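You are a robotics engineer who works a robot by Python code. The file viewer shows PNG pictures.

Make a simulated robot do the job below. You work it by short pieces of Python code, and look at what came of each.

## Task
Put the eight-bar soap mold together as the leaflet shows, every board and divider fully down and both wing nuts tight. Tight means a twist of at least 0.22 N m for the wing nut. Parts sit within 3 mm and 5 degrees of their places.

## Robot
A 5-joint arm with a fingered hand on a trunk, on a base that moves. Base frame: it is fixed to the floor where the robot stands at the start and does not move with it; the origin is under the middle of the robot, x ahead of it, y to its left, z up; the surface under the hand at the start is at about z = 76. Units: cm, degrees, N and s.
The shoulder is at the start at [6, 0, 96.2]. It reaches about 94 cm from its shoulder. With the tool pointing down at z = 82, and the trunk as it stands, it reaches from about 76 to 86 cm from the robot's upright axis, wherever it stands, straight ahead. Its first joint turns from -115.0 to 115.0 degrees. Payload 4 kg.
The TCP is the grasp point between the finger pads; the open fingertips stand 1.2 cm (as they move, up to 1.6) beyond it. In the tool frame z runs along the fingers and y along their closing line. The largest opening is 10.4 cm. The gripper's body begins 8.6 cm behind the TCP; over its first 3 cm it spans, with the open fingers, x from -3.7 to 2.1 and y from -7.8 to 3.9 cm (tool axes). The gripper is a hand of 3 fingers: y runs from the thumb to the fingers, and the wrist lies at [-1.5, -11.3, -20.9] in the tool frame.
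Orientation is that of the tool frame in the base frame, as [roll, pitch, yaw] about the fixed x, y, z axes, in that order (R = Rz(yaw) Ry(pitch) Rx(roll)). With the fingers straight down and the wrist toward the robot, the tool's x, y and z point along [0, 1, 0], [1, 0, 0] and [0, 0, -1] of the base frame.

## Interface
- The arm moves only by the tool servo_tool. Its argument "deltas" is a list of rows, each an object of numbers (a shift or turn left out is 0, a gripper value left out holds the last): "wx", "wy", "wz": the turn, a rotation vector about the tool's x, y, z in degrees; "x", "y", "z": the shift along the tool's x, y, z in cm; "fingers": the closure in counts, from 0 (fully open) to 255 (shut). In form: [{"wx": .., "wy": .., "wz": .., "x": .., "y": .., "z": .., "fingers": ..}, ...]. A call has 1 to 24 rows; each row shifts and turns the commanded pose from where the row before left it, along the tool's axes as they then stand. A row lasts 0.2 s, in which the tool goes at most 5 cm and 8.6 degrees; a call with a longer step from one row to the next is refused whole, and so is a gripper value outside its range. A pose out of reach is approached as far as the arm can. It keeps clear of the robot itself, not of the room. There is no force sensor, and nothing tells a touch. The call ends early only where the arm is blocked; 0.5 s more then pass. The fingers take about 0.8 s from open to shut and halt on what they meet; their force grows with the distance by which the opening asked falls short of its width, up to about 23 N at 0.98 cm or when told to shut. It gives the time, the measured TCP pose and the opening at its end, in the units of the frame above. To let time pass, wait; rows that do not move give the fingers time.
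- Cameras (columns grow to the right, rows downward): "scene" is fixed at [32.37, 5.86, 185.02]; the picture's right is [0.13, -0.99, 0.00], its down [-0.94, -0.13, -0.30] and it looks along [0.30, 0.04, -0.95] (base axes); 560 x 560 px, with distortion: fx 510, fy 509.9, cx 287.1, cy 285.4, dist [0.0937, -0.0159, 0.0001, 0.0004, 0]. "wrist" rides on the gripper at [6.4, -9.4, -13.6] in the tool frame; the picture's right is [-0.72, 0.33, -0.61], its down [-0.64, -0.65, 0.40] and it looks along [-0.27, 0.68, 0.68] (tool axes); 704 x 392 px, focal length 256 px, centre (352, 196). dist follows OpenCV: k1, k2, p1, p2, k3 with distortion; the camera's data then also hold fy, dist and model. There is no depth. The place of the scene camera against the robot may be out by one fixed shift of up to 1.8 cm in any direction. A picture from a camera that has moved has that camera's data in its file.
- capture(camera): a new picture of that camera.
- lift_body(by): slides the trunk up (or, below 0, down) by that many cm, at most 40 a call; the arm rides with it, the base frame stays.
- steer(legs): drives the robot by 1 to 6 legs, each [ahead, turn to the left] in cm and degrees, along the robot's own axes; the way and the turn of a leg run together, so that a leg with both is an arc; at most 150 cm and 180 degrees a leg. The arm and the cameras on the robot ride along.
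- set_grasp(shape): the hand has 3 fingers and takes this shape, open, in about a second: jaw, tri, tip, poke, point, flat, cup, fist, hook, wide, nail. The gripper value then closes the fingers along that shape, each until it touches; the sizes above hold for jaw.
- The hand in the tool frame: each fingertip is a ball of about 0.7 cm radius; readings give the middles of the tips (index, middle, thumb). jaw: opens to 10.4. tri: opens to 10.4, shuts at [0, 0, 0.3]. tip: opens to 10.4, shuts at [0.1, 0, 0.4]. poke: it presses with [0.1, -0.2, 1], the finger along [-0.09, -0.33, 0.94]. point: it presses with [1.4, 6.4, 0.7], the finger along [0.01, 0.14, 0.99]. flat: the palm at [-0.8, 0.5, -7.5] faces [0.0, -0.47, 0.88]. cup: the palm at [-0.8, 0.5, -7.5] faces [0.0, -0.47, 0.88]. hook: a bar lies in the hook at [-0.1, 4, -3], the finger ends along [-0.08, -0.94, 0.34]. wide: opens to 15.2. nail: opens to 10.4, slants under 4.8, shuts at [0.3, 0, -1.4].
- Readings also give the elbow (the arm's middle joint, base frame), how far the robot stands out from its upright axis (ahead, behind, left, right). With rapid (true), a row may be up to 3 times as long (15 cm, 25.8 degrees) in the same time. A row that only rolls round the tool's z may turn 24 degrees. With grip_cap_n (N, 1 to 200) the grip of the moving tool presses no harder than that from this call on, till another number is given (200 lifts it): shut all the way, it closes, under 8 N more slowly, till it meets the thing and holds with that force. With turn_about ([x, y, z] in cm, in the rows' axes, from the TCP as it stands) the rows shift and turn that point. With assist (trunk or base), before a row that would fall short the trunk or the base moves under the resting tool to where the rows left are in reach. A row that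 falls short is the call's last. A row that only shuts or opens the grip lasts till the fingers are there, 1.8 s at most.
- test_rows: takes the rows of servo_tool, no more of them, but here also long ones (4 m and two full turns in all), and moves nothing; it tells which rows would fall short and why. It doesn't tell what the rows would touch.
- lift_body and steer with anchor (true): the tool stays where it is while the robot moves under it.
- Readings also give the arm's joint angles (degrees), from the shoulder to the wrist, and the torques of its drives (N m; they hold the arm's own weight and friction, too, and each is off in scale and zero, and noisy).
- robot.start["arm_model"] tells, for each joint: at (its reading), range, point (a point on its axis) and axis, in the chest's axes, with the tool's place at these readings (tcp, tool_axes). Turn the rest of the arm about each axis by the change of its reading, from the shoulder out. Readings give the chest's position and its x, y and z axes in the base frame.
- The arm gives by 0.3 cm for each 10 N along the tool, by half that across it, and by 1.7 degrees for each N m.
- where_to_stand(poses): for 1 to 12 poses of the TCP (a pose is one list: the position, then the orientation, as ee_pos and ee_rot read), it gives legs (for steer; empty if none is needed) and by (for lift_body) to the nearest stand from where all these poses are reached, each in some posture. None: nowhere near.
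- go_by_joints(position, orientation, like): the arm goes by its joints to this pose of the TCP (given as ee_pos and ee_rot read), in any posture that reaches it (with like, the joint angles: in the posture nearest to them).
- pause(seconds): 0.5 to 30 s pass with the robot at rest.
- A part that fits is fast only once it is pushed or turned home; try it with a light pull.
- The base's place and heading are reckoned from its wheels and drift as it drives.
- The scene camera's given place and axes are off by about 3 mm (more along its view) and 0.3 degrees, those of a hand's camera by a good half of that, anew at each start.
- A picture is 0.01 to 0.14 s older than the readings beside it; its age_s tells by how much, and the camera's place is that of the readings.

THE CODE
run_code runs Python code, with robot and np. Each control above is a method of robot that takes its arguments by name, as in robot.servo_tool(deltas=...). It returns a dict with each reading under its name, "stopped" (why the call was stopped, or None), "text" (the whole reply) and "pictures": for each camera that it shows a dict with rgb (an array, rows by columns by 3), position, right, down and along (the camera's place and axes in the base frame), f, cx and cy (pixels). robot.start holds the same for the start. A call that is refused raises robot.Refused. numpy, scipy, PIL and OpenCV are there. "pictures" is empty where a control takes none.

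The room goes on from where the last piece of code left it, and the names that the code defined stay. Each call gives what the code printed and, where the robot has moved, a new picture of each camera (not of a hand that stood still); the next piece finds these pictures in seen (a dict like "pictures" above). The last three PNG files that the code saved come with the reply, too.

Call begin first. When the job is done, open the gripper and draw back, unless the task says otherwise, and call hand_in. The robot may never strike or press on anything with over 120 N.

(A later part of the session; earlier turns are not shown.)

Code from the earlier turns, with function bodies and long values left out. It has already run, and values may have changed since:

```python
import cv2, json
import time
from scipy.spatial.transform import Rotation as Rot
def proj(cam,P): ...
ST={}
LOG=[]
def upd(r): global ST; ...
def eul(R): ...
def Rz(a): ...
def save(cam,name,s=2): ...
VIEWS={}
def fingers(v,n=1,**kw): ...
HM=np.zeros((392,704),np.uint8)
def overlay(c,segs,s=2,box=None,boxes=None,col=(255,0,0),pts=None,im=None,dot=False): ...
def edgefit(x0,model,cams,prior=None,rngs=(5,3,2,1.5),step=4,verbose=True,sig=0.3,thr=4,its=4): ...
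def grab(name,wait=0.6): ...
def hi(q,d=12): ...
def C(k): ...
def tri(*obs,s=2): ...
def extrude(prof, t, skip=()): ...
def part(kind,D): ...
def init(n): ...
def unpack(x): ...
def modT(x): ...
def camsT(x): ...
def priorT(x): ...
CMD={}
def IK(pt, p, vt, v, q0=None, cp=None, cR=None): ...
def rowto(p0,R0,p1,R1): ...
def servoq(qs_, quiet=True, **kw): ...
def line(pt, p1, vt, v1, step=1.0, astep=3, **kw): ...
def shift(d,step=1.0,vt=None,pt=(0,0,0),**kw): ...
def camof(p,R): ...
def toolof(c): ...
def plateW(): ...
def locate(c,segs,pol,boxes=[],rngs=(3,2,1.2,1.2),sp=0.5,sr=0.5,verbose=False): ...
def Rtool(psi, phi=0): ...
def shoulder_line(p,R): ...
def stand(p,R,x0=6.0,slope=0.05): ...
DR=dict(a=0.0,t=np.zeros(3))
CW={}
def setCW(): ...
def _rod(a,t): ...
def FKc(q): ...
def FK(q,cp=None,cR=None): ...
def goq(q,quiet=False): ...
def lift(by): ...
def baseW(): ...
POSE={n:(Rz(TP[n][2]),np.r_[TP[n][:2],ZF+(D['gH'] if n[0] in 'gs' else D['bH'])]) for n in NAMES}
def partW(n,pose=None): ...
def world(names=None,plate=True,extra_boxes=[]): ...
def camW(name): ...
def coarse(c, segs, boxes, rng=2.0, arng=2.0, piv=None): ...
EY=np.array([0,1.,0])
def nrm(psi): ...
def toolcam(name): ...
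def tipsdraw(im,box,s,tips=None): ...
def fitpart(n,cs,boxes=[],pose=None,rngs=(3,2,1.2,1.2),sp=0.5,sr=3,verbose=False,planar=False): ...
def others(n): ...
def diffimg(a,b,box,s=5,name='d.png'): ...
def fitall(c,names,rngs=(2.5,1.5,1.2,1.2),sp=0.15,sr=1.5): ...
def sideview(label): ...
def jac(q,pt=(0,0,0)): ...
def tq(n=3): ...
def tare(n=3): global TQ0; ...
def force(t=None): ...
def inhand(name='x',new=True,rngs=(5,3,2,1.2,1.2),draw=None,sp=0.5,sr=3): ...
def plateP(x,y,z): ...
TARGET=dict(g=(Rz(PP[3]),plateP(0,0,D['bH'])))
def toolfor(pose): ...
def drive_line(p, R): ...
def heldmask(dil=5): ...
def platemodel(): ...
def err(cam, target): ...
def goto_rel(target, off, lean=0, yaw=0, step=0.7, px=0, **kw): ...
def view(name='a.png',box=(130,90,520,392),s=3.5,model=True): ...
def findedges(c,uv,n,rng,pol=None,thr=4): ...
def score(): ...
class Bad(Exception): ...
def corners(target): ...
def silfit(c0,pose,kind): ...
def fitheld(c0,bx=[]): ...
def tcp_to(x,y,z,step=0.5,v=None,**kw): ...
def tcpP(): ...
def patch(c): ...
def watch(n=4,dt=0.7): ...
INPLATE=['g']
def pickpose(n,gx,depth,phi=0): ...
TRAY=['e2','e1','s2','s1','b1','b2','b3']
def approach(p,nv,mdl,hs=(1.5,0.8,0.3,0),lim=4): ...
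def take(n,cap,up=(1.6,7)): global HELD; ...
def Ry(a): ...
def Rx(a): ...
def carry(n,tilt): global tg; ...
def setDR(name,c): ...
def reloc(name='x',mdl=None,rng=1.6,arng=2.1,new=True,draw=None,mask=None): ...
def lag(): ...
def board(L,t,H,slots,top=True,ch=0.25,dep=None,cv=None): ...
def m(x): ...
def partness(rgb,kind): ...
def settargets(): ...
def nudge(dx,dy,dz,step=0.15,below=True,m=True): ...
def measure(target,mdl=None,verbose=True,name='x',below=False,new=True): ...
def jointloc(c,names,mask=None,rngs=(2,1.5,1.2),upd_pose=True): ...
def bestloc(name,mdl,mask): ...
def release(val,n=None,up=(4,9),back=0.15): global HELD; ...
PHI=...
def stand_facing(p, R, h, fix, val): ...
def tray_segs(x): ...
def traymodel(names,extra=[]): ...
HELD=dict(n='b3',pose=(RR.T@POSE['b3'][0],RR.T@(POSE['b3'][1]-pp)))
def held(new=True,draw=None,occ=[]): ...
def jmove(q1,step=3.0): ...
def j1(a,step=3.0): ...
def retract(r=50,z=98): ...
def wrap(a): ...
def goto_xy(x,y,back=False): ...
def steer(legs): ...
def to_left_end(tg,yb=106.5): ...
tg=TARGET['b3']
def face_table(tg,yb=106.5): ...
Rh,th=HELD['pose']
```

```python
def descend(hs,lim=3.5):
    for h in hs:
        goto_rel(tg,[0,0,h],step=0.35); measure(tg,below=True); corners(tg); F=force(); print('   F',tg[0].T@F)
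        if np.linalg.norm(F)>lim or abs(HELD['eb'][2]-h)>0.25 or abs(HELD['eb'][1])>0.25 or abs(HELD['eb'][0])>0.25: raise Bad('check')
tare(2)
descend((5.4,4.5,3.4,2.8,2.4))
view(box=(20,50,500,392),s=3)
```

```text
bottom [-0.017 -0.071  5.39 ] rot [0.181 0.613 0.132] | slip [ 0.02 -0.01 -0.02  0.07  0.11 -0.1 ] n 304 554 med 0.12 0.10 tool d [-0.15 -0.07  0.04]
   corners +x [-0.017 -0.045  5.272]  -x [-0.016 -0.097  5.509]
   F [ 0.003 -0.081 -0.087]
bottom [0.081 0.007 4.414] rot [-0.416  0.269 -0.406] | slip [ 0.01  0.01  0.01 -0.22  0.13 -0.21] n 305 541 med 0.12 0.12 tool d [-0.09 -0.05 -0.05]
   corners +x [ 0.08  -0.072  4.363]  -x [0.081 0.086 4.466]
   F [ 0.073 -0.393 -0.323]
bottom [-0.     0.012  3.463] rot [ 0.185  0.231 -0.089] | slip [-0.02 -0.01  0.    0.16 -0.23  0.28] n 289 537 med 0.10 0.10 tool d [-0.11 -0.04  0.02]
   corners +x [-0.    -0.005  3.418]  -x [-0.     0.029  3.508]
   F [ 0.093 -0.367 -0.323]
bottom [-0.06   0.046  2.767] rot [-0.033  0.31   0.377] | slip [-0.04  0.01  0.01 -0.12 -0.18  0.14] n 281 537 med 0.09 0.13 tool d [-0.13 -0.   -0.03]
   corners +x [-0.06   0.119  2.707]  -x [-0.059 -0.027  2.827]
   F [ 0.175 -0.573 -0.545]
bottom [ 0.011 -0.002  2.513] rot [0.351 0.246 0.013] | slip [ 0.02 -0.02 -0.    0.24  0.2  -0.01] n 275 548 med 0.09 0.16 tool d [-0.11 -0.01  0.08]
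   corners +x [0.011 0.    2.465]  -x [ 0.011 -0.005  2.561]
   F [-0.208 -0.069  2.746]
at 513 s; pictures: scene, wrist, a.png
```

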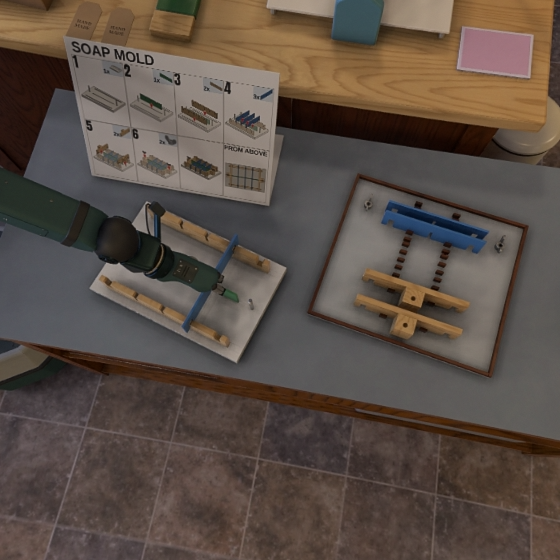

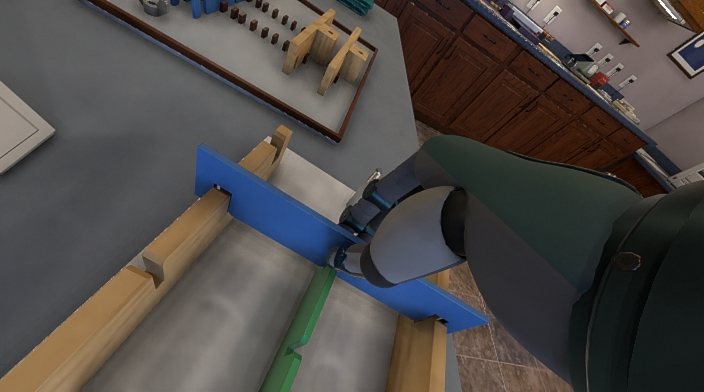

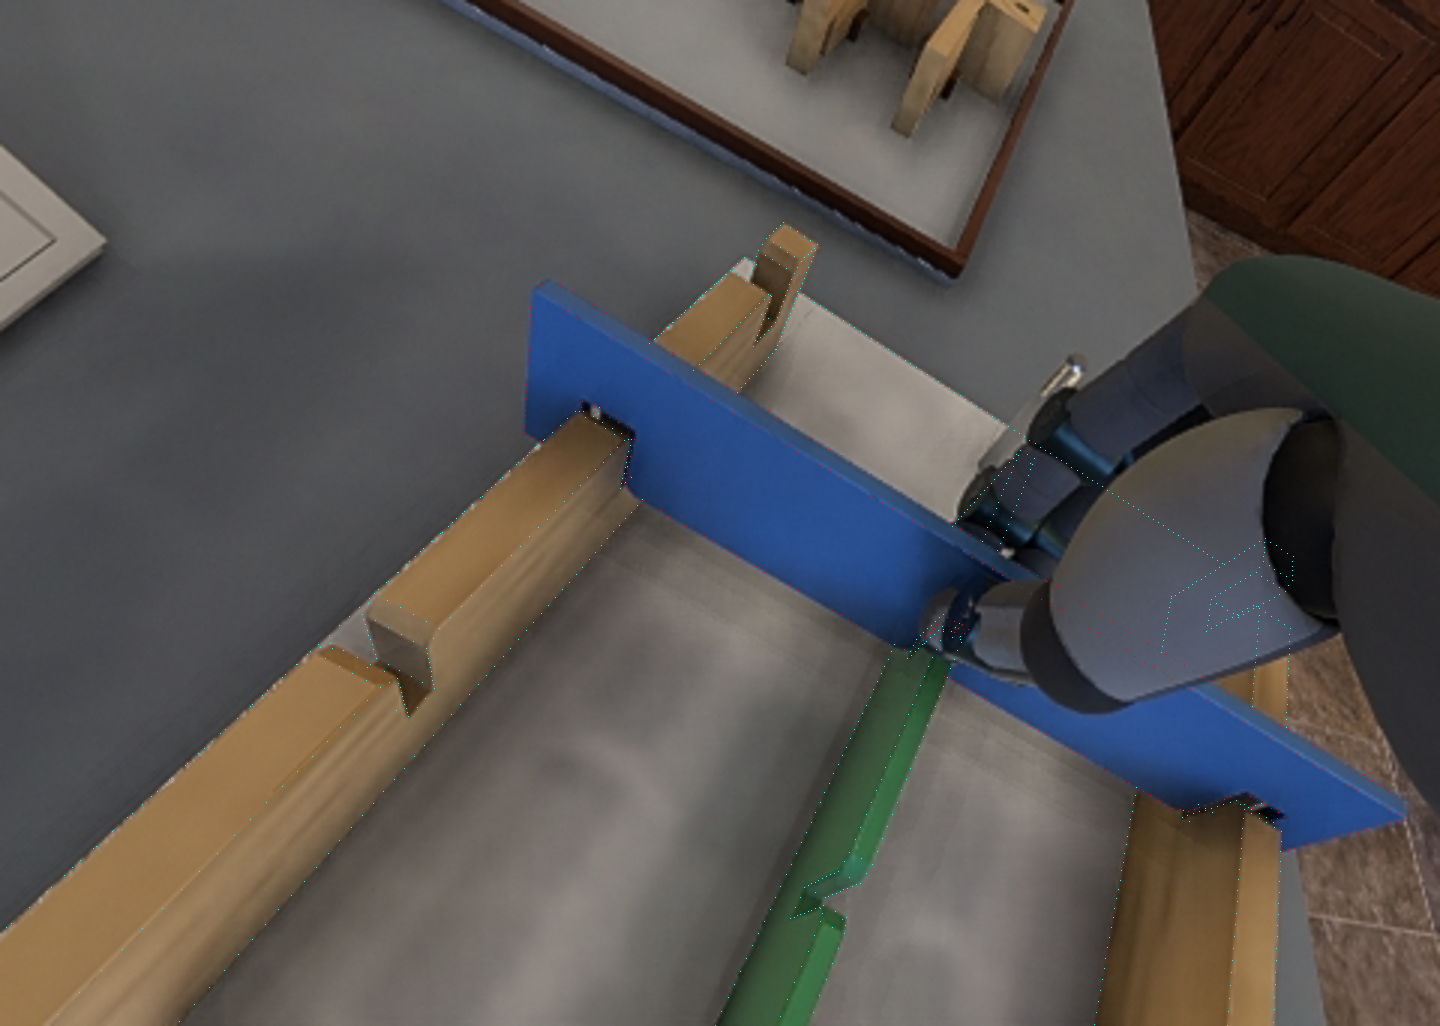

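```python
shift([0,0,0.12],vt=EY)
fingers(236,3,grip_cap_n=200); print(ST['w'])
c=grab('x'); save(c,'a.png')
```

```text
0.6
at 516 s; pictures: scene, wrist, a.png
```

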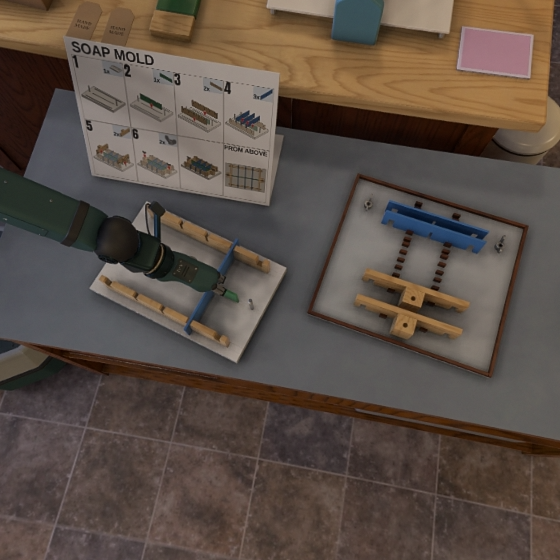

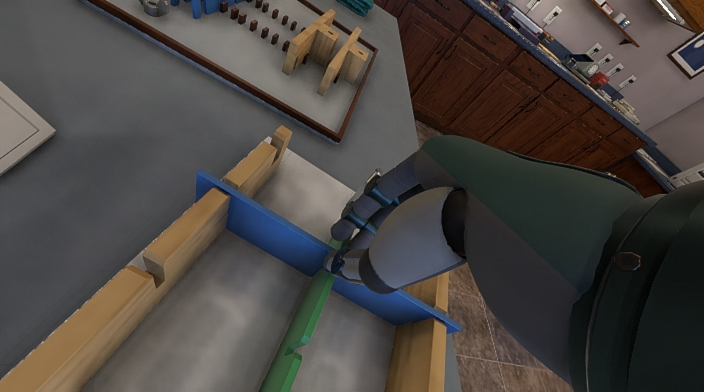

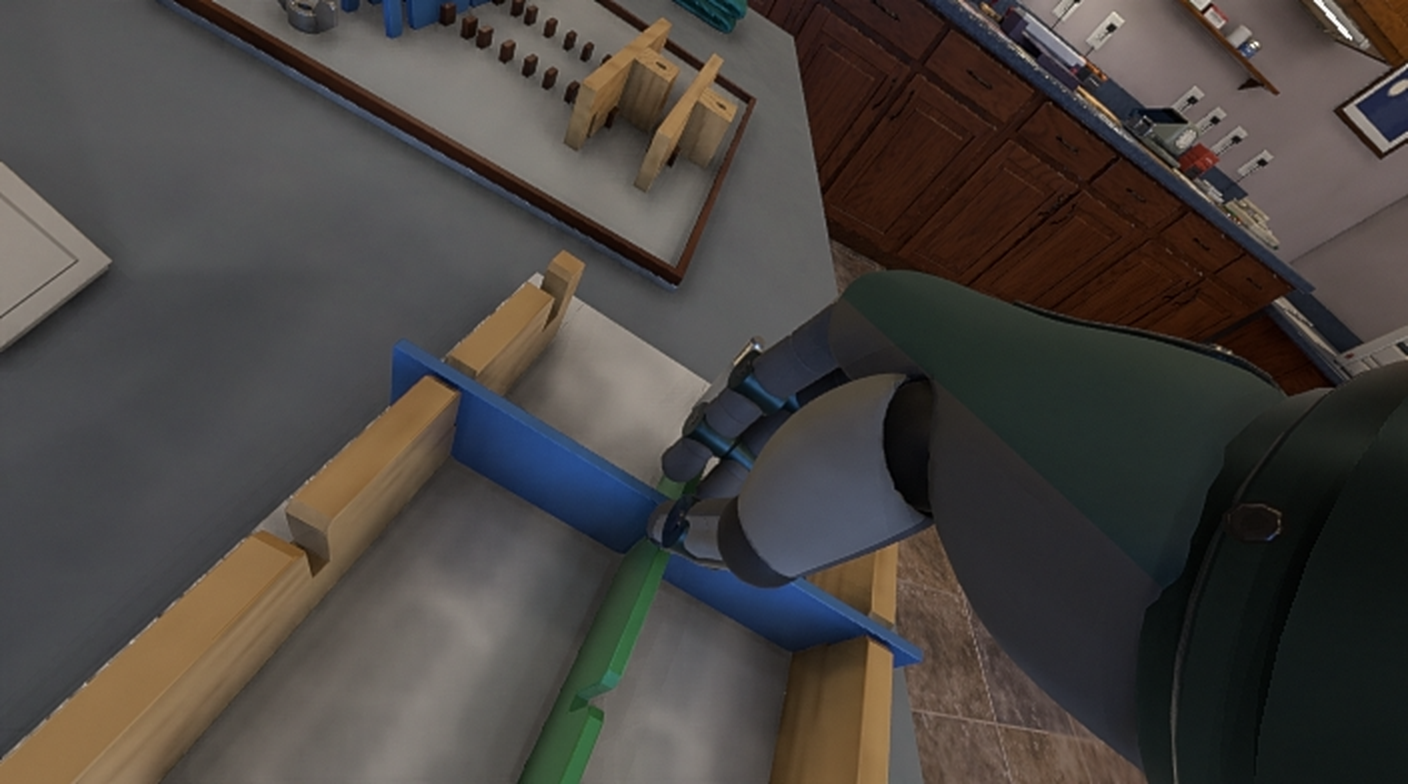

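```python
def seated(n,up=7):
    global HELD
    shift([0,0,up],vt=EY,step=1); HELD={}
    c=reloc(mdl=platemodel() ,rng=0.4,arng=0.0,mask=HM|partmask(n))
    c=jointloc(c,INPLATE,HM|partmask(n))
    pose,x=fitpart(n,[dict(c,kind=n[0])],platemodel()[2],pose=TARGET[n],sp=0.3,sr=1.5); print(n,'against its place',x,len(edgefit.rs[0]),np.median(np.abs(edgefit.rs[0])))
    POSE[n]=TARGET[n]; INPLATE.append(n); S,_,B=platemodel(); overlay(c,S,3,box=(20,50,500,392),boxes=B,dot=True).save('a.png'); return x
def partmask(n):
    cc=camof(*FK(CMD['q'])); m=np.zeros((392,704),np.uint8)
    for R,t,lo,h in partW(n,TARGET[n])[1]:
        cs=np.array([[x,y,z] for x in (lo[0],h[0]) for y in (lo[1],h[1]) for z in (lo[2],h[2])])@R.T+t
        cv2.fillConvexPoly(m,cv2.convexHull(np.rint(proj(cc,cs)).astype(np.int32)),1)
    return cv2.dilate(m,np.ones((7,7),np.uint8))
seated('b3')
```

```text
reloc coarse [-0.   -0.25  0.  ] dp [ 0.023 -0.094  0.06 ] drot [0.361 0.595 0.21 ] n 490 med 0.171 base [ 66.98  106.733] -89.95
b3 against its place [ 0.054 -0.002 -0.038 -0.661  0.464 -0.213] 241 0.06535314617568223
at 518 s; pictures: scene, wrist, a.png
```

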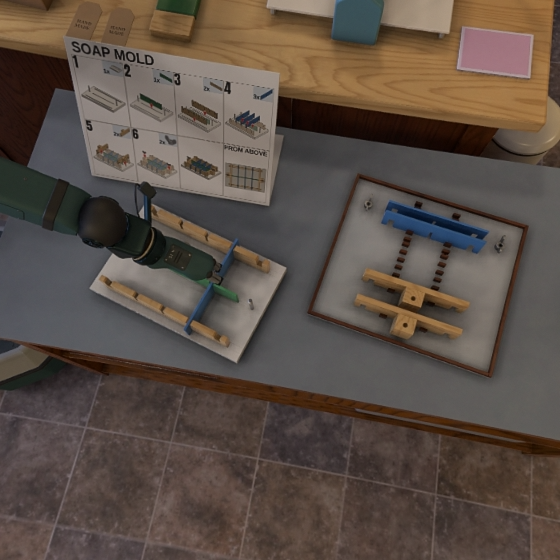

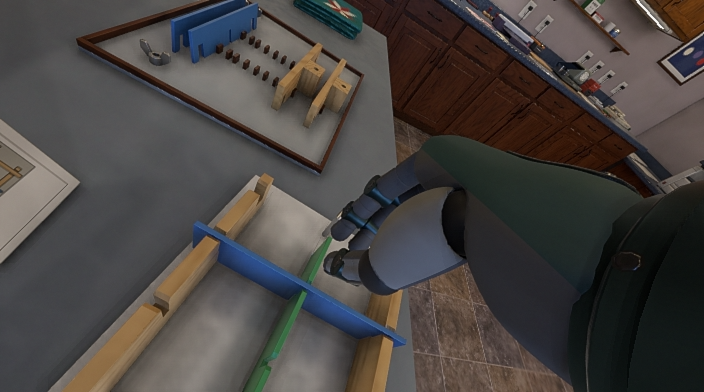

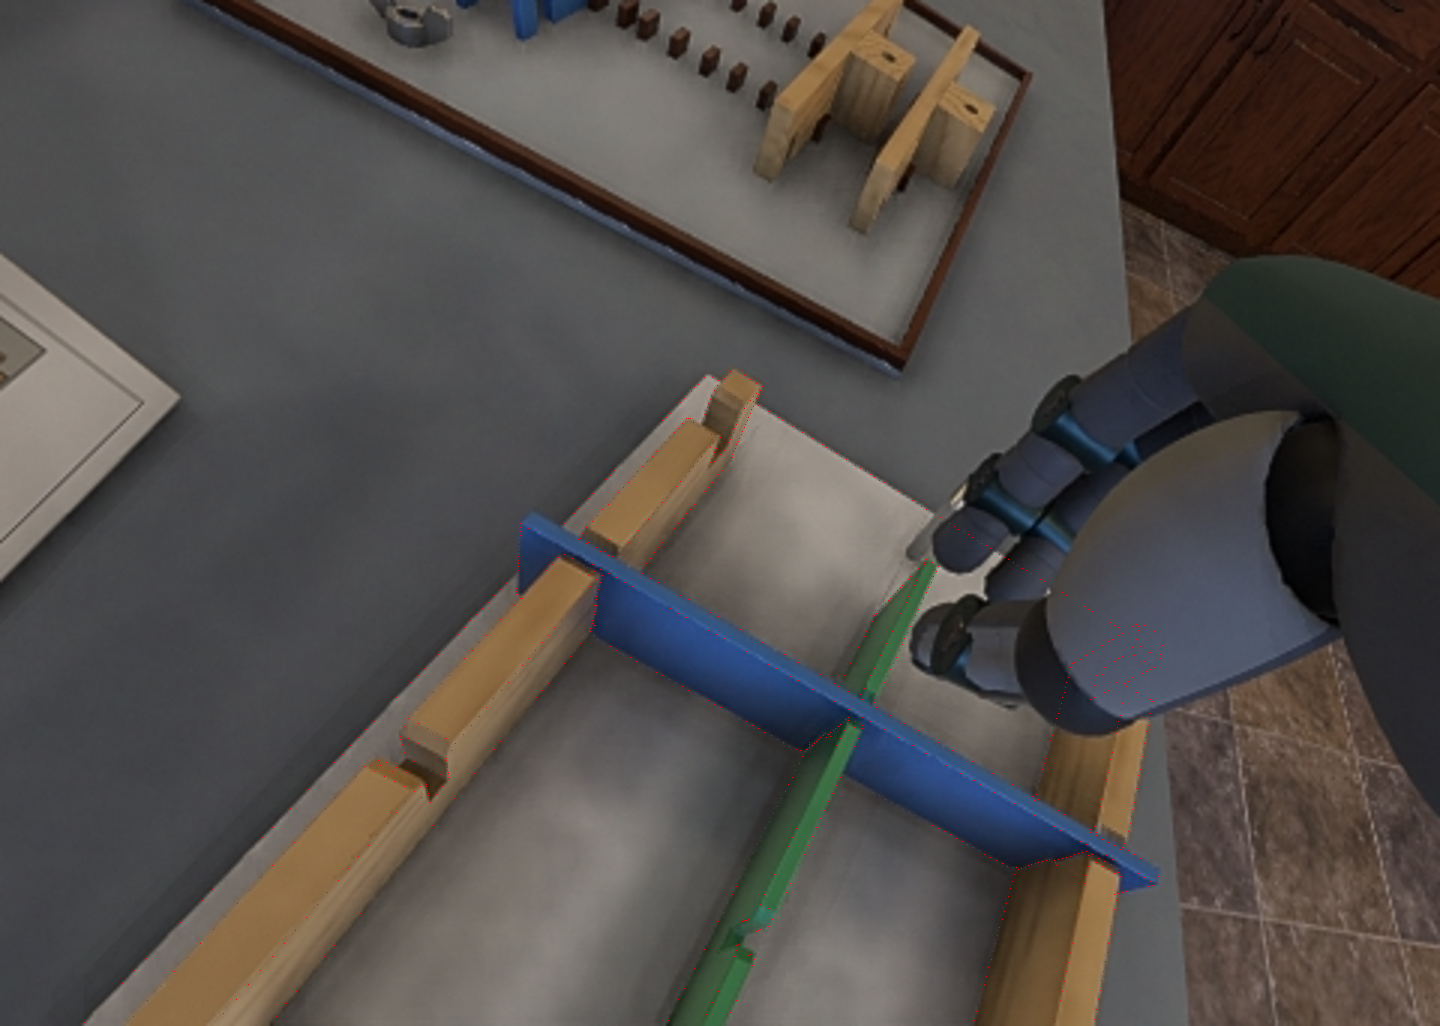

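```python
def back_to_front(yA,xA=8.0,hA=0):
    retract(); b,h=baseW(); steer([[-(113.5-b[1]),0]]); j1(97,6)
    steer([[0,-2.5-baseW()[1]]]); b,h=baseW(); steer([[(11.0-b[0])/np.cos(np.radians(h)),0]])
    j1(90,6); steer([[0,87.3-h]]); b,h=baseW(); steer([[(22-b[1])/np.sin(np.radians(h)),0]])
    reloc(mdl=platemodel(),rng=3,arng=2.8)
    b,h=baseW(); print('front edge clearance',43.9+0.047*b[1]-b[0],h)
    xe=b[0]+(yA-b[1])/np.tan(np.radians(h))
    if 43.9+0.047*yA-xe<36.5: steer([[0,87.3-h-1]]); b,h=baseW()
    steer([[(yA-b[1])/np.sin(np.radians(h)),0]]); j1(45,6)
    steer([[0,hA-h]]); b,h=baseW(); steer([[xA-b[0],0]])
p,R,nv=pickpose('b2',0.25,1.0,PHI); bA,r=stand_facing(p,R,0,0,8.0); print(bA,r)
back_to_front(bA[1])
j1(-5,6); fingers(215,2)
line([0,0,0],p+[0,0,9],EY,nv,step=2.5)
mdl=traymodel(['e2','e1','b2'],partW('b1')[1])
c=reloc(mdl=mdl,rng=2.0); print(eul(CMD['R']))
pose,x=fitpart('b1',[dict(c,kind='b')],[],sp=0.3,sr=3); print(x,eul(pose[0]),len(edgefit.rs[0]),np.median(np.abs(edgefit.rs[0]))); POSE['b1']=pose
pose,x=fitpart('b2',[dict(c,kind='b')],partW('b1')[1],sp=0.3,sr=3); print(x,eul(pose[0]),len(edgefit.rs[0]),np.median(np.abs(edgefit.rs[0])))
S,_,B=world(['b1','b2']); overlay(c,S,3,box=(20,130,500,392),boxes=B,dot=True).save('a.png')
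```

```text
[  8.  -29.1] 62.884164270971006
base [ 66.974 113.5  ] -89.95 odo says [ 67.861 113.401] t 523.1
Traceback (most recent call last):
  File "code86", line 3, in back_to_front
    retract(); b,h=baseW(); steer([[-(113.5-b[1]),0]]); j1(97,6)
                                                        ~~^^^^^^
  File "code79", line 7, in j1
    q=CMD['q'].copy(); q[0]=a; return jmove(q,step)
                                      ~~~~~^^^^^^^^
  File "code79", line 5, in jmove
    return servoq([q0+(q1-q0)*k for k in s])
  File "code25", line 30, in servoq
    r=robot.servo_tool(deltas=rows[i:i+24],**kw); upd(r)
Refused: row 9 steps farther than a row can; nothing moved
at 523 s; pictures: scene, wrist
```

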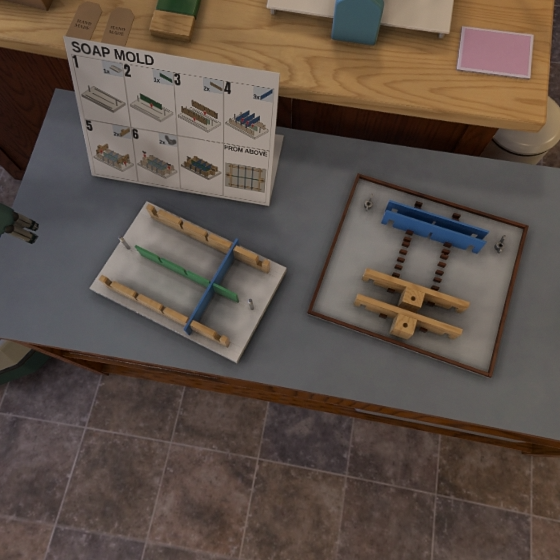

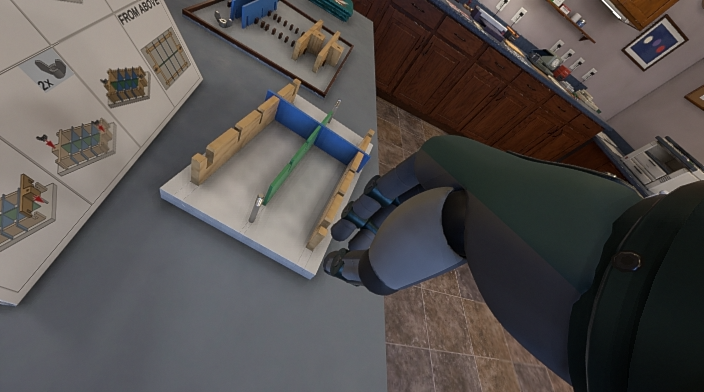

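```python
def back_to_front(yA,xA=8.0,hA=0):
    retract(); b,h=baseW()
    if b[1]<113: steer([[-(113.5-b[1]),0]])
    j1(97,4.2)
    steer([[0,-2.5-baseW()[1]]]); b,h=baseW(); steer([[(11.0-b[0])/np.cos(np.radians(h)),0]])
    j1(90,4.2); steer([[0,87.3-h]]); b,h=baseW(); steer([[(22-b[1])/np.sin(np.radians(h)),0]])
    reloc(mdl=platemodel(),rng=3,arng=2.8)
    b,h=baseW(); print('front edge clearance',43.9+0.047*b[1]-b[0],h)
    xe=b[0]+(yA-b[1])/np.tan(np.radians(h))
    if 43.9+0.047*yA-xe<36.5: steer([[0,87.3-h-1]]); b,h=baseW()
    steer([[(yA-b[1])/np.sin(np.radians(h)),0]]); j1(45,4.2)
    steer([[0,hA-h]]); b,h=baseW(); steer([[xA-b[0],0]])
back_to_front(bA[1])
j1(-5,4.2); fingers(215,2)
line([0,0,0],p+[0,0,9],EY,nv,step=2.5)
mdl=traymodel(['e2','e1','b2'],partW('b1')[1])
c=reloc(mdl=mdl,rng=2.0); print(eul(CMD['R']))
pose,x=fitpart('b1',[dict(c,kind='b')],[],sp=0.3,sr=3); print(x,eul(pose[0]),len(edgefit.rs[0]),np.median(np.abs(edgefit.rs[0]))); POSE['b1']=pose
pose,x=fitpart('b2',[dict(c,kind='b')],partW('b1')[1],sp=0.3,sr=3); print(x,eul(pose[0]),len(edgefit.rs[0]),np.median(np.abs(edgefit.rs[0])))
S,_,B=world(['b1','b2']); overlay(c,S,3,box=(20,130,500,392),boxes=B,dot=True).save('a.png')
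```

```text
base [ 66.974 113.5  ] -2.5 odo says [ 66.965 113.53 ] t 534.5
base [ 11.    115.944] -2.5 odo says [ 11.231 115.64 ] t 537.8
base [ 11.    115.944] 87.3 odo says [ 10.99  115.954] t 543.1
base [ 6.57 22.  ] 87.3 odo says [ 6.141 22.186] t 547.9
reloc coarse [-0.7  0.7  0. ] dp [1.221 0.068 0.339] drot [-0.091 -0.393  0.771] n 890 med 0.206 base [ 7.879 21.391] 88.07
front edge clearance 37.026809510896435 88.07146530885935
base [ 7.879 21.391] 86.3 odo says [ 7.16  21.611] t 549.3
base [  4.613 -29.1  ] 86.3 odo says [  4.967 -29.072] t 552.2
base [  4.613 -29.1  ] 0.0 odo says [  4.613 -29.13 ] t 560.2
base [  8.  -29.1] 0.0 odo says [  8.107 -29.002] t 561.3
Traceback (most recent call last):
  File "code87", line 18, in <module>
    c=reloc(mdl=mdl,rng=2.0); print(eul(CMD['R']))
  File "code57", line 13, in reloc
    if len(r)<200 or np.median(np.abs(r))>0.3: overlay(c,segs,2,boxes=boxes).save('bad.png'); raise Bad('reloc %d %.2f'%(len(r),np.median(np.abs(r))))
                                                                                              ^^^^^^^^^^^^^^^^^^^^^^^^^^^^^^^^^^^^^^^^^^^^^^^^^^^^^^^^
Bad: reloc 445 0.36
at 569 s; pictures: scene, wrist, bad.png
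```

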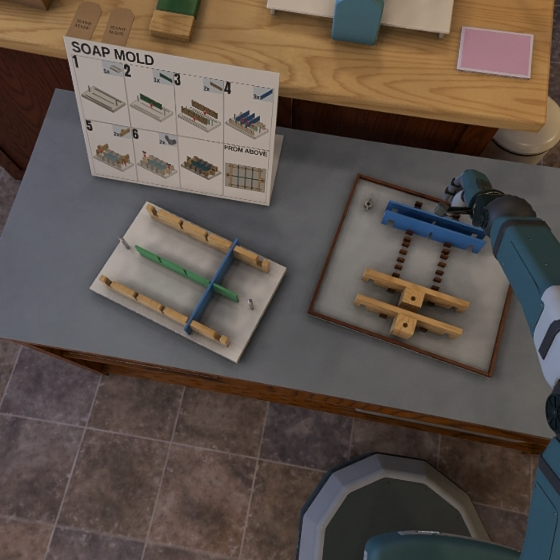

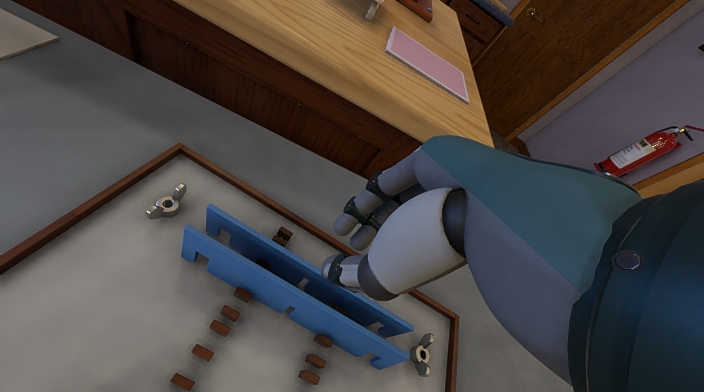

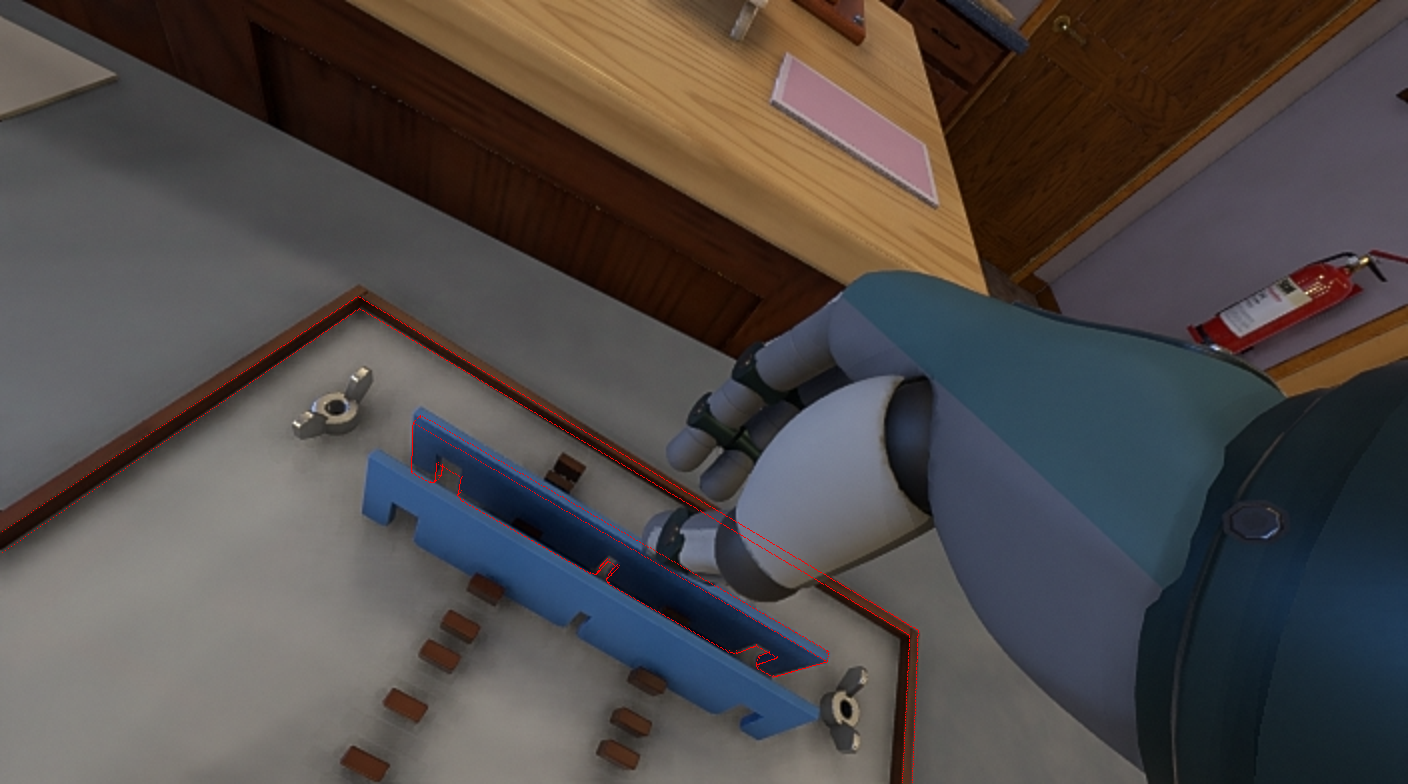

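```python
def reloc(name='x',mdl=None,rng=1.6,arng=2.1,new=True,draw=None,mask=None):
    if new: grab(name)
    segs,pol,boxes=mdl or world(); best=None
    for dz in ((0,-0.3,0.3) if rng else (0,)):
        c=camW(name); b=None
        if rng: c['position']=c['position']+[0,0,dz-DR['t'][2]]
        if mask is not None: c['mask']=mask
        if rng: c,b=coarse(c,segs,boxes,rng,arng)
        for rngs in ((2,1.5,1.2,1.2),(5,4,3,2,1.5,1.2,1.2)):
            c2=locate(c,segs,pol,boxes,rngs=rngs,sp=0.3,sr=0.4); sc=float((np.abs(edgefit.rs[0])<0.3).sum())
            if best is None or sc>best[0]+2: best=(sc,c2,edgefit.rs[0],b)
    _,c,r,b=best
    if draw: overlay(c,segs,2,boxes=boxes).save(draw)
    if len(r)<200 or np.median(np.abs(r))>0.3: overlay(c,segs,2,boxes=boxes).save('bad.png'); raise Bad('reloc %d %.2f'%(len(r),np.median(np.abs(r))))
    p,R=toolof(c); pc,Rc=FK(CMD['q'])
    rv=np.degrees(Rot.from_matrix(R@Rc.T).as_rotvec()); a=rv[2]
    CW['p']=Rz(a)@(CW['p']-pc)+p; CW['R']=Rz(a)@CW['R']; setDR(name,c)
    CMD['p'],CMD['R']=FK(CMD['q'])
    print('reloc coarse',b,'dp',p-pc,'drot',rv,'n',len(r),'med',round(np.median(np.abs(r)),3),'base',baseW()[0],round(baseW()[1],2),'DRz %.2f'%DR['t'][2])
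    c.pop('mask',None); return c
t=time.time()
c=reloc(mdl=mdl,rng=1.6,new=False); print(time.time()-t,eul(CMD['R']))
pose,x=fitpart('b1',[dict(c,kind='b')],[],sp=0.3,sr=3); print(x,eul(pose[0]),len(edgefit.rs[0]),np.median(np.abs(edgefit.rs[0]))); POSE['b1']=pose
pose,x=fitpart('b2',[dict(c,kind='b')],partW('b1')[1],sp=0.3,sr=3); print(x,eul(pose[0]),len(edgefit.rs[0]),np.median(np.abs(edgefit.rs[0])))
S,_,B=traymodel(['b1','b2']); overlay(c,S,3,box=(20,130,500,392),boxes=B,dot=True).save('a.png')
VIEWS['nut2']=dict(VIEWS['x'],loc=c)
```

```text
reloc coarse [0.8 0.3 0.8] dp [-1.228  0.044 -0.401] drot [-0.418  0.424  0.42 ] n 517 med 0.09 base [  6.837 -29.617] 0.42 DRz 0.08
11.661868333816528 [180.    -13.31   78.198]
[ 0.017  0.197 -0.05  -2.831  0.265 -0.091] [ 7.169  0.275 77.714] 316 0.10123762550131646
[-0.031 -0.122 -0.267  2.174 -0.347  0.192] [ 2.173 -0.351 77.964] 248 0.06068443075619819
at 569 s; pictures: a.png
```

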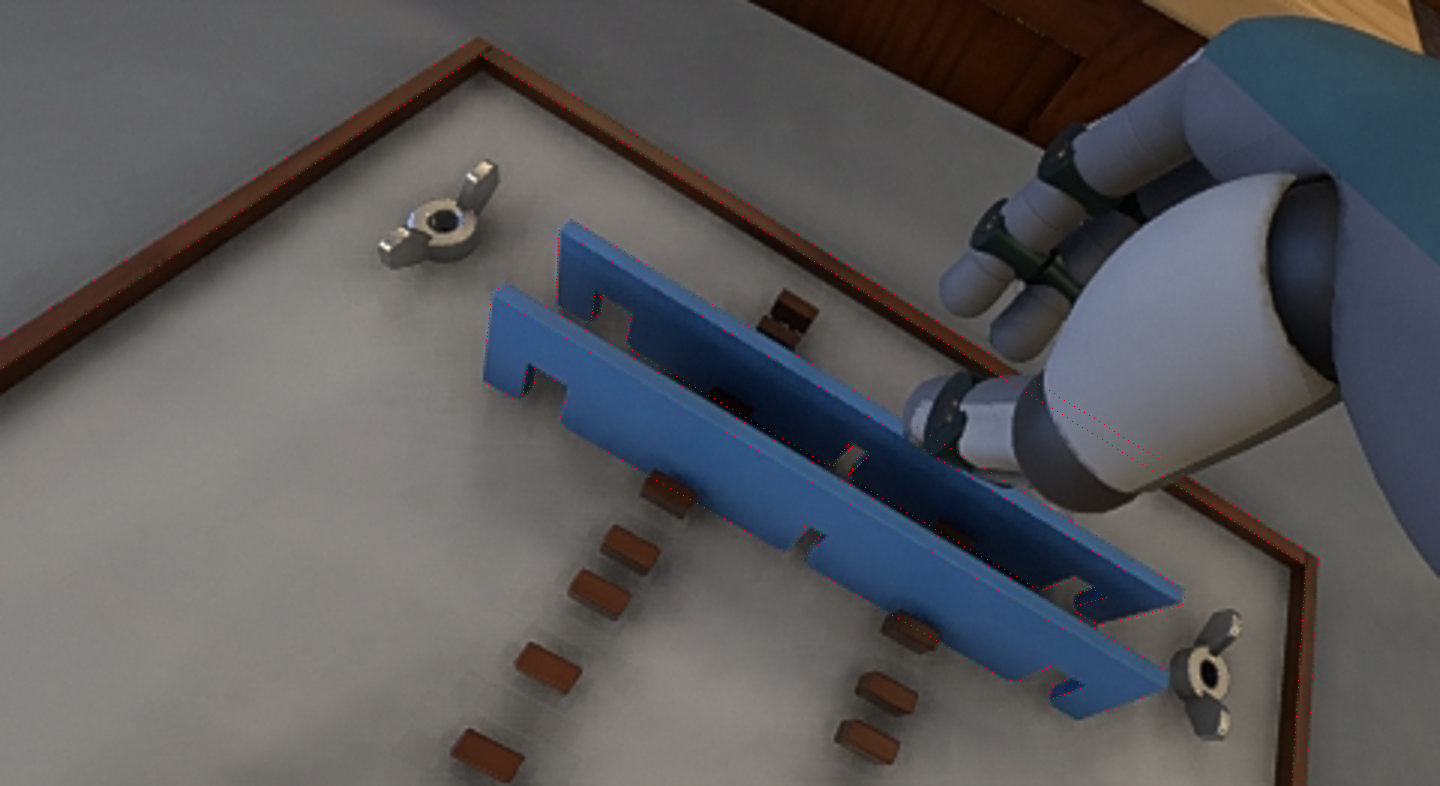

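```python
p,R,nv=pickpose('b2',0.25,0.95,PHI)
fingers(227,2); print(ST['w'])
mdl=traymodel(['e2','e1','b2','b1'])
c=approach(p,nv,mdl)
def take_blue(n,occ):
    global HELD
    fingers(255,3,grip_cap_n=7); print('w',ST['w'],ST['tips'].tolist())
    pp,RR=FK(CMD['q']); HELD=dict(n=n,pose=(RR.T@POSE[n][0],RR.T@(POSE[n][1]-pp)))
    shift([0,0,1.5],vt=EY,step=0.4)
    for i in range(3):
        shift([0,0,0.3*(-1)**i],vt=EY); upd(robot.pause(seconds=1)); held(occ=occ,draw='a.png')
take_blue('b2',partW('b1')[1])
```

```text
1.1
reloc coarse None dp [ 0.009 -0.071 -0.043] drot [-0.458  0.465  0.06 ] n 868 med 0.125 base [  6.855 -29.77 ] 0.48 DRz 0.05
1.5 [ 0.491  0.034 -0.521]
0.8 [ 0.263  0.045 -0.215]
0.3 [ 0.134  0.084 -0.133]
0 [ 0.348  0.12  -0.302]
w 0.19 [[0.6, 0.68, 0.45], [-1.08, 0.61, 0.36], [-0.02, -1.0, 0.31]]
held slip [-0.06 -0.06 -0.17  1.4  -2.05  0.7 ] t [-0.116  0.057 -0.829] lean,tilt,yaw [ 1.39 -2.06 78.45] n 305 med 0.10 w 0.22
held slip [ 0.01 -0.05  0.03  2.33  1.14  0.16] t [-0.096  0.111 -0.851] lean,tilt,yaw [ 3.72 -0.93 78.66] n 315 med 0.08 w 0.19
held slip [ 0.02  0.01 -0.01 -0.25  0.07 -0.23] t [-0.08   0.101 -0.839] lean,tilt,yaw [ 3.47 -0.84 78.44] n 316 med 0.08 w 0.19
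at 587 s; pictures: scene, wrist, a.png
```

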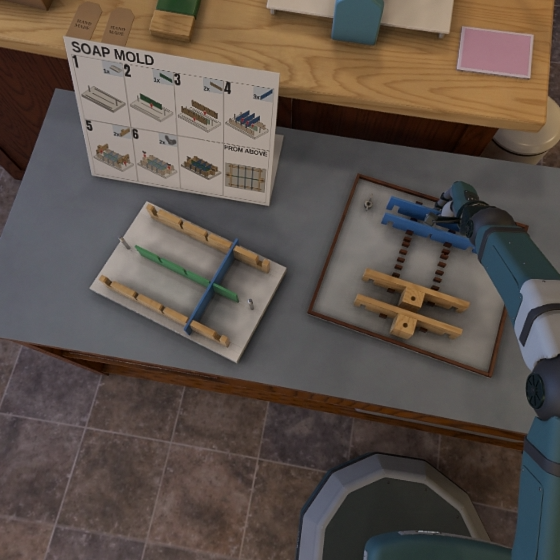

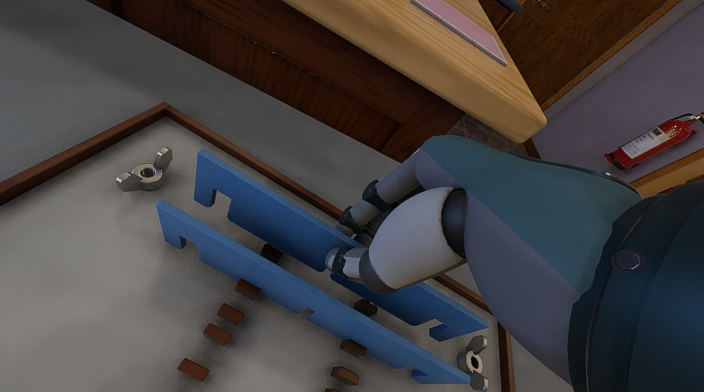

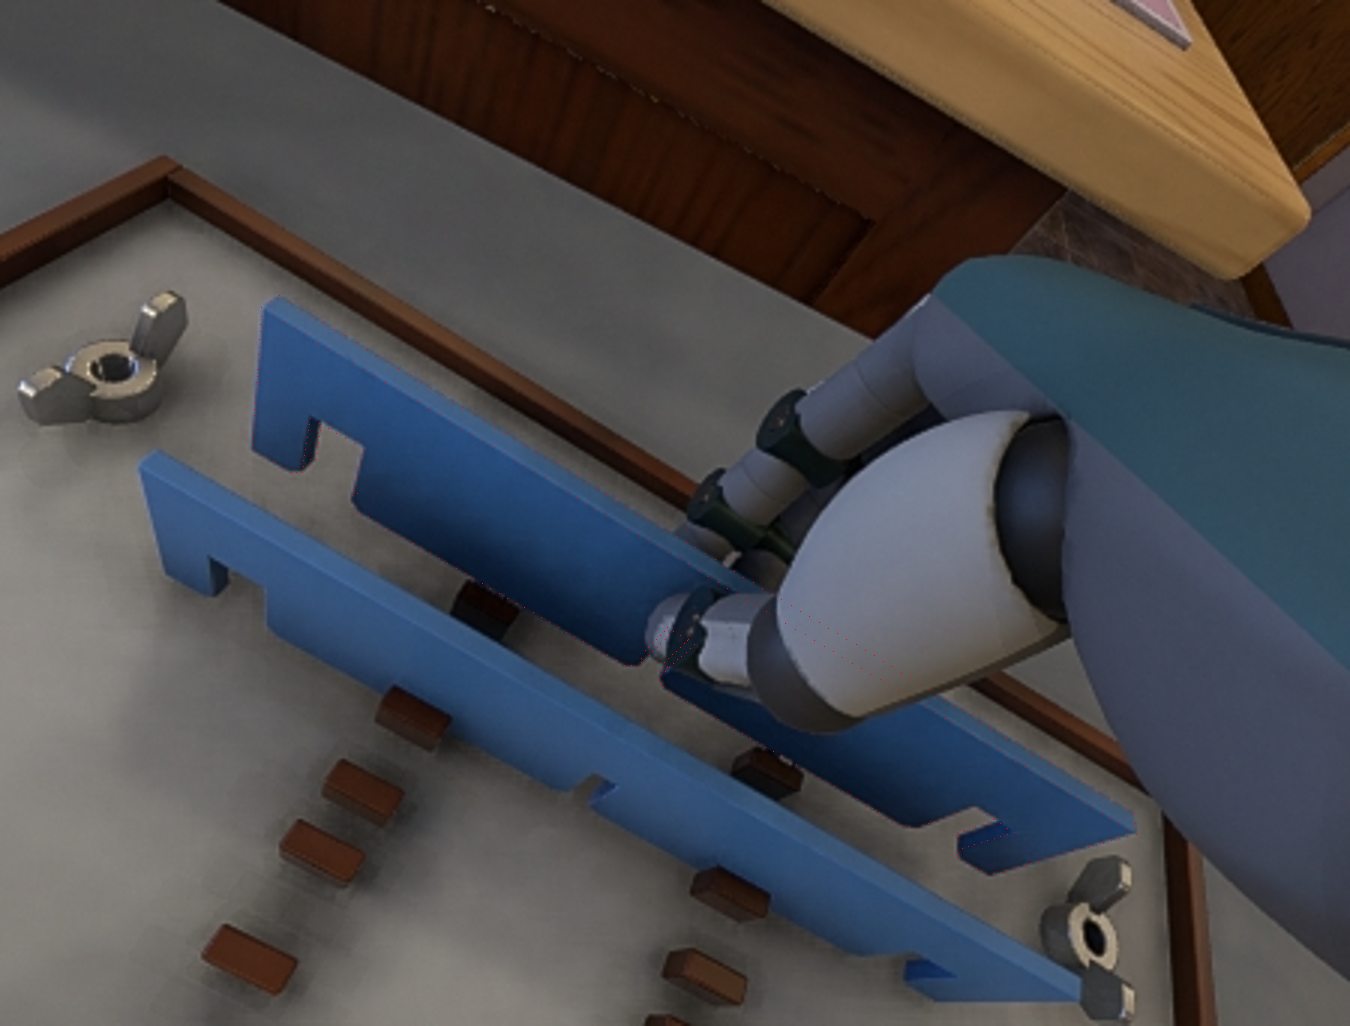

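```python
VIEWS['nut3']=dict(VIEWS['x'],loc=locate(dict(camW('x'),mask=heldmask()),*traymodel([])))
def leave_tray(n):
    shift([0,0,8],vt=EY,step=1); del POSE[n]; TRAY.remove(n)
    retract(); held()
    b,h=baseW(); steer([[42.5+0.047*(b[1]+30)-38.3-b[0],0]]); j1(45)
    steer([[0,87.3-baseW()[1]]]); j1(90); held()
    b,h=baseW(); steer([[22-b[1],0]]); held()
    c=reloc(new=False,mdl=platemodel(),mask=heldmask(),rng=2.4,arng=2.1)
    b,h=baseW(); print('clearance at the corner',47.5-(b[0]+(75-b[1])/np.tan(np.radians(h))))
leave_tray('b2')
```

```text
held slip [-0.01  0.03 -0.02 -0.79 -0.28 -0.86] t [-0.096  0.072 -0.828] lean,tilt,yaw [ 2.7  -1.07 76.6 ] n 316 med 0.07 w 0.17
base [  4.211 -29.792] 0.48 odo says [  4.267 -28.705] t 593.9
base [  4.211 -29.792] 87.3 odo says [  4.209 -29.892] t 603.0
held slip [ 0.01 -0.09  0.05  1.22  0.6   0.75] t [-0.075  0.164 -0.874] lean,tilt,yaw [ 3.91 -0.51 70.48] n 312 med 0.12 w 0.27
base [ 6.651 21.943] 87.3 odo says [ 6.607 21.295] t 611.3
held slip [ 0.01  0.01  0.   -0.17  0.07 -0.06] t [-0.065  0.156 -0.875] lean,tilt,yaw [ 3.74 -0.43 70.43] n 310 med 0.08 w 0.27
reloc coarse [-0.95  0.45  0.9 ] dp [1.516 0.26  0.825] drot [-0.255 -0.901  0.194] n 659 med 0.229 base [ 8.189 22.033] 87.49 DRz -0.13
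clearance at the corner 36.992870190557106
at 612 s; pictures: scene, wrist
```

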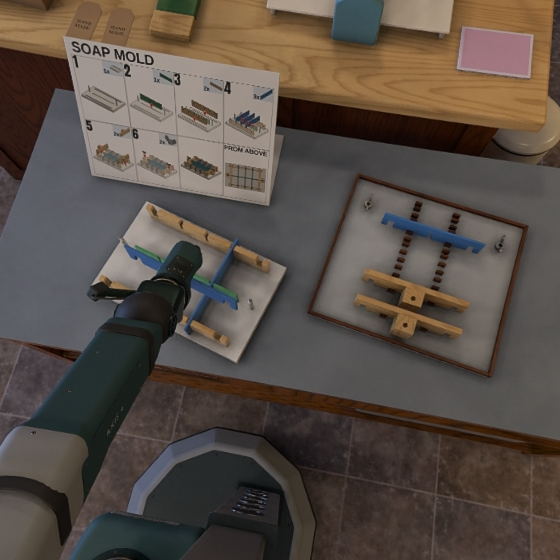

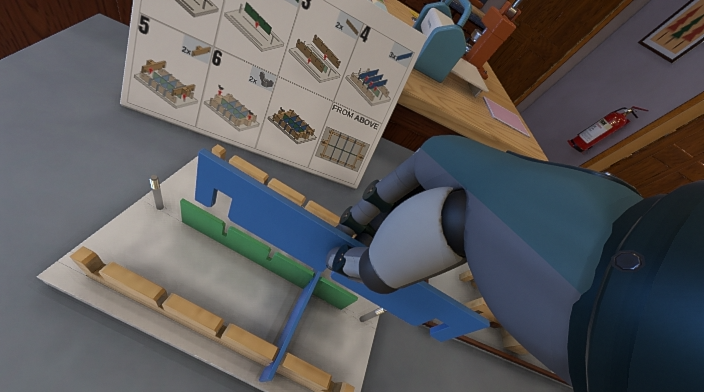

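```python
print(ST['q'],CMD['q'],ST['cp'],CW['p'])
for l in LOG[-60::4]: print(l['q'],l['cp'])
```

```text
[ 89.2   7.9   0.  123.    0.    9.4  21.5] [ 90.      7.88    0.    124.174   0.      8.853  21.962] [  9.7   21.38 105.92] [  8.189  22.033 106.673]
[ 5.1 57.4  0.  66.1  0.  16.5 18.4] [ 68.91 106.27 105.99]
[ 5.1 51.5  0.  64.9  0.  23.4 18.4] [ 68.91 106.27 106.  ]
[ 85.3   7.9   0.  124.    0.    7.7  18.9] [ 68.85 113.05 105.76]
[ 89.5   8.    0.  123.8   0.    7.7  18.6] [ 13.08 114.34 105.92]
[ 89.4   8.1   0.  123.8   0.    7.7  18.7] [  9.64  20.76 105.88]
[ 44.7   7.9   0.  124.1   0.    7.7  18.4] [ 10.17 -29.55 105.91]
[-5.  46.6  0.  78.5  0.  16.1 20.8] [  9.96 -29.5  105.86]
[-4.9 54.5  0.  74.7  0.  12.  21.6] [  9.96 -29.5  105.86]
[-4.9 55.4  0.  74.5  0.  11.4 21.6] [  9.96 -29.5  105.86]
[-4.9 56.6  0.  74.5  0.  10.2 21.6] [  9.96 -29.5  105.86]
[-5.  55.5  0.  74.6  0.  11.2 21.6] [  9.95 -29.5  105.86]
[-4.9 55.5  0.  74.5  0.  11.3 21.5] [  9.97 -29.5  105.86]
[-4.9 55.2  0.  74.5  0.  11.5 21.6] [  9.96 -29.5  105.86]
[ -3.9   7.7   0.  124.2   0.    9.2  21.2] [  9.96 -29.5  105.86]
[ 89.1   7.8   0.  123.    0.    9.4  21.6] [  7.36 -29.74 105.92]
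at 612 s; pictures: none, as the robot has not moved
```

```python
def sync():
    q=ST['q'].copy(); goq(q,quiet=True); CW['p'][2]=105.93; CMD['p'],CMD['R']=FK(CMD['q'])
    DR['a']=baseW()[1]-np.degrees(np.arctan2(ST['cR'][1,0],ST['cR'][0,0])); DR['t']=CW['p']-Rz(DR['a'])@ST['cp']
_j1=j1
def j1(a,step=3.0):
    q=CMD['q'].copy(); big=abs(q[0]-a)>15; q[0]=a; r=jmove(q,step)
    if big: sync()
    return r
sync(); held(); c=reloc(new=False,mdl=platemodel(),mask=heldmask(),rng=2.4,arng=2.1)
tg=TARGET['b2']
bB=to_left_end(tg); held()
face_table(tg)
c=reloc(new=False,mdl=platemodel(),mask=heldmask(),rng=1.6,arng=1.4)
```

```text
held slip [ 0.01 -0.   -0.    0.02  0.05 -0.04] t [-0.058  0.158 -0.871] lean,tilt,yaw [ 3.09 -0.27 71.75] n 308 med 0.06 w 0.27
reloc coarse [0.45 0.65 1.  ] dp [-0.679 -0.782  0.02 ] drot [ 0.013 -0.248 -1.197] n 613 med 0.198 base [ 7.371 22.315] 86.3 DRz -0.03
stand [ 66.704 106.5  ] 59.93430425493924
base [ 13.402 115.5  ] 86.3 odo says [ 12.575 115.736] t 617.8
base [ 13.402 115.5  ] -2.5 odo says [ 13.403 115.53 ] t 622.1
base [ 66.704 113.173] -2.5 odo says [ 66.368 113.545] t 626.9
held slip [-0.04 -0.02  0.02 -0.1  -1.25  0.92] t [-0.091  0.175 -0.895] lean,tilt,yaw [  2.98  -1.58 -25.2 ] n 313 med 0.07 w 0.36
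reloc coarse [ 0.5 -0.4 -0.2] dp [-0.632  0.338 -0.113] drot [-0.131 -0.128  0.055] n 687 med 0.25 base [ 66.023 113.511] -2.44 DRz -0.07
stand [ 69.506 106.5  ] 60.22770981703727
base [ 69.506 113.362] -2.44 odo says [ 69.507 113.374] t 628.6
base [ 69.506 113.362] -90.0 odo says [ 69.401 113.267] t 637.3
base [ 69.506 106.5  ] -90.0 odo says [ 69.408 106.325] t 645.1
held slip [-0.   -0.   -0.02 -0.18 -0.54 -1.36] t [-0.098  0.178 -0.88 ] lean,tilt,yaw [  2.85  -2.11 -22.26] n 318 med 0.09 w 0.25
reloc coarse [-0.25  0.25 -0.2 ] dp [ 0.464 -0.228  0.058] drot [ 0.091 -0.198  0.243] n 352 med 0.124 base [ 69.73  106.279] -89.76 DRz -0.01
at 646 s; pictures: scene, wrist, a.png
```

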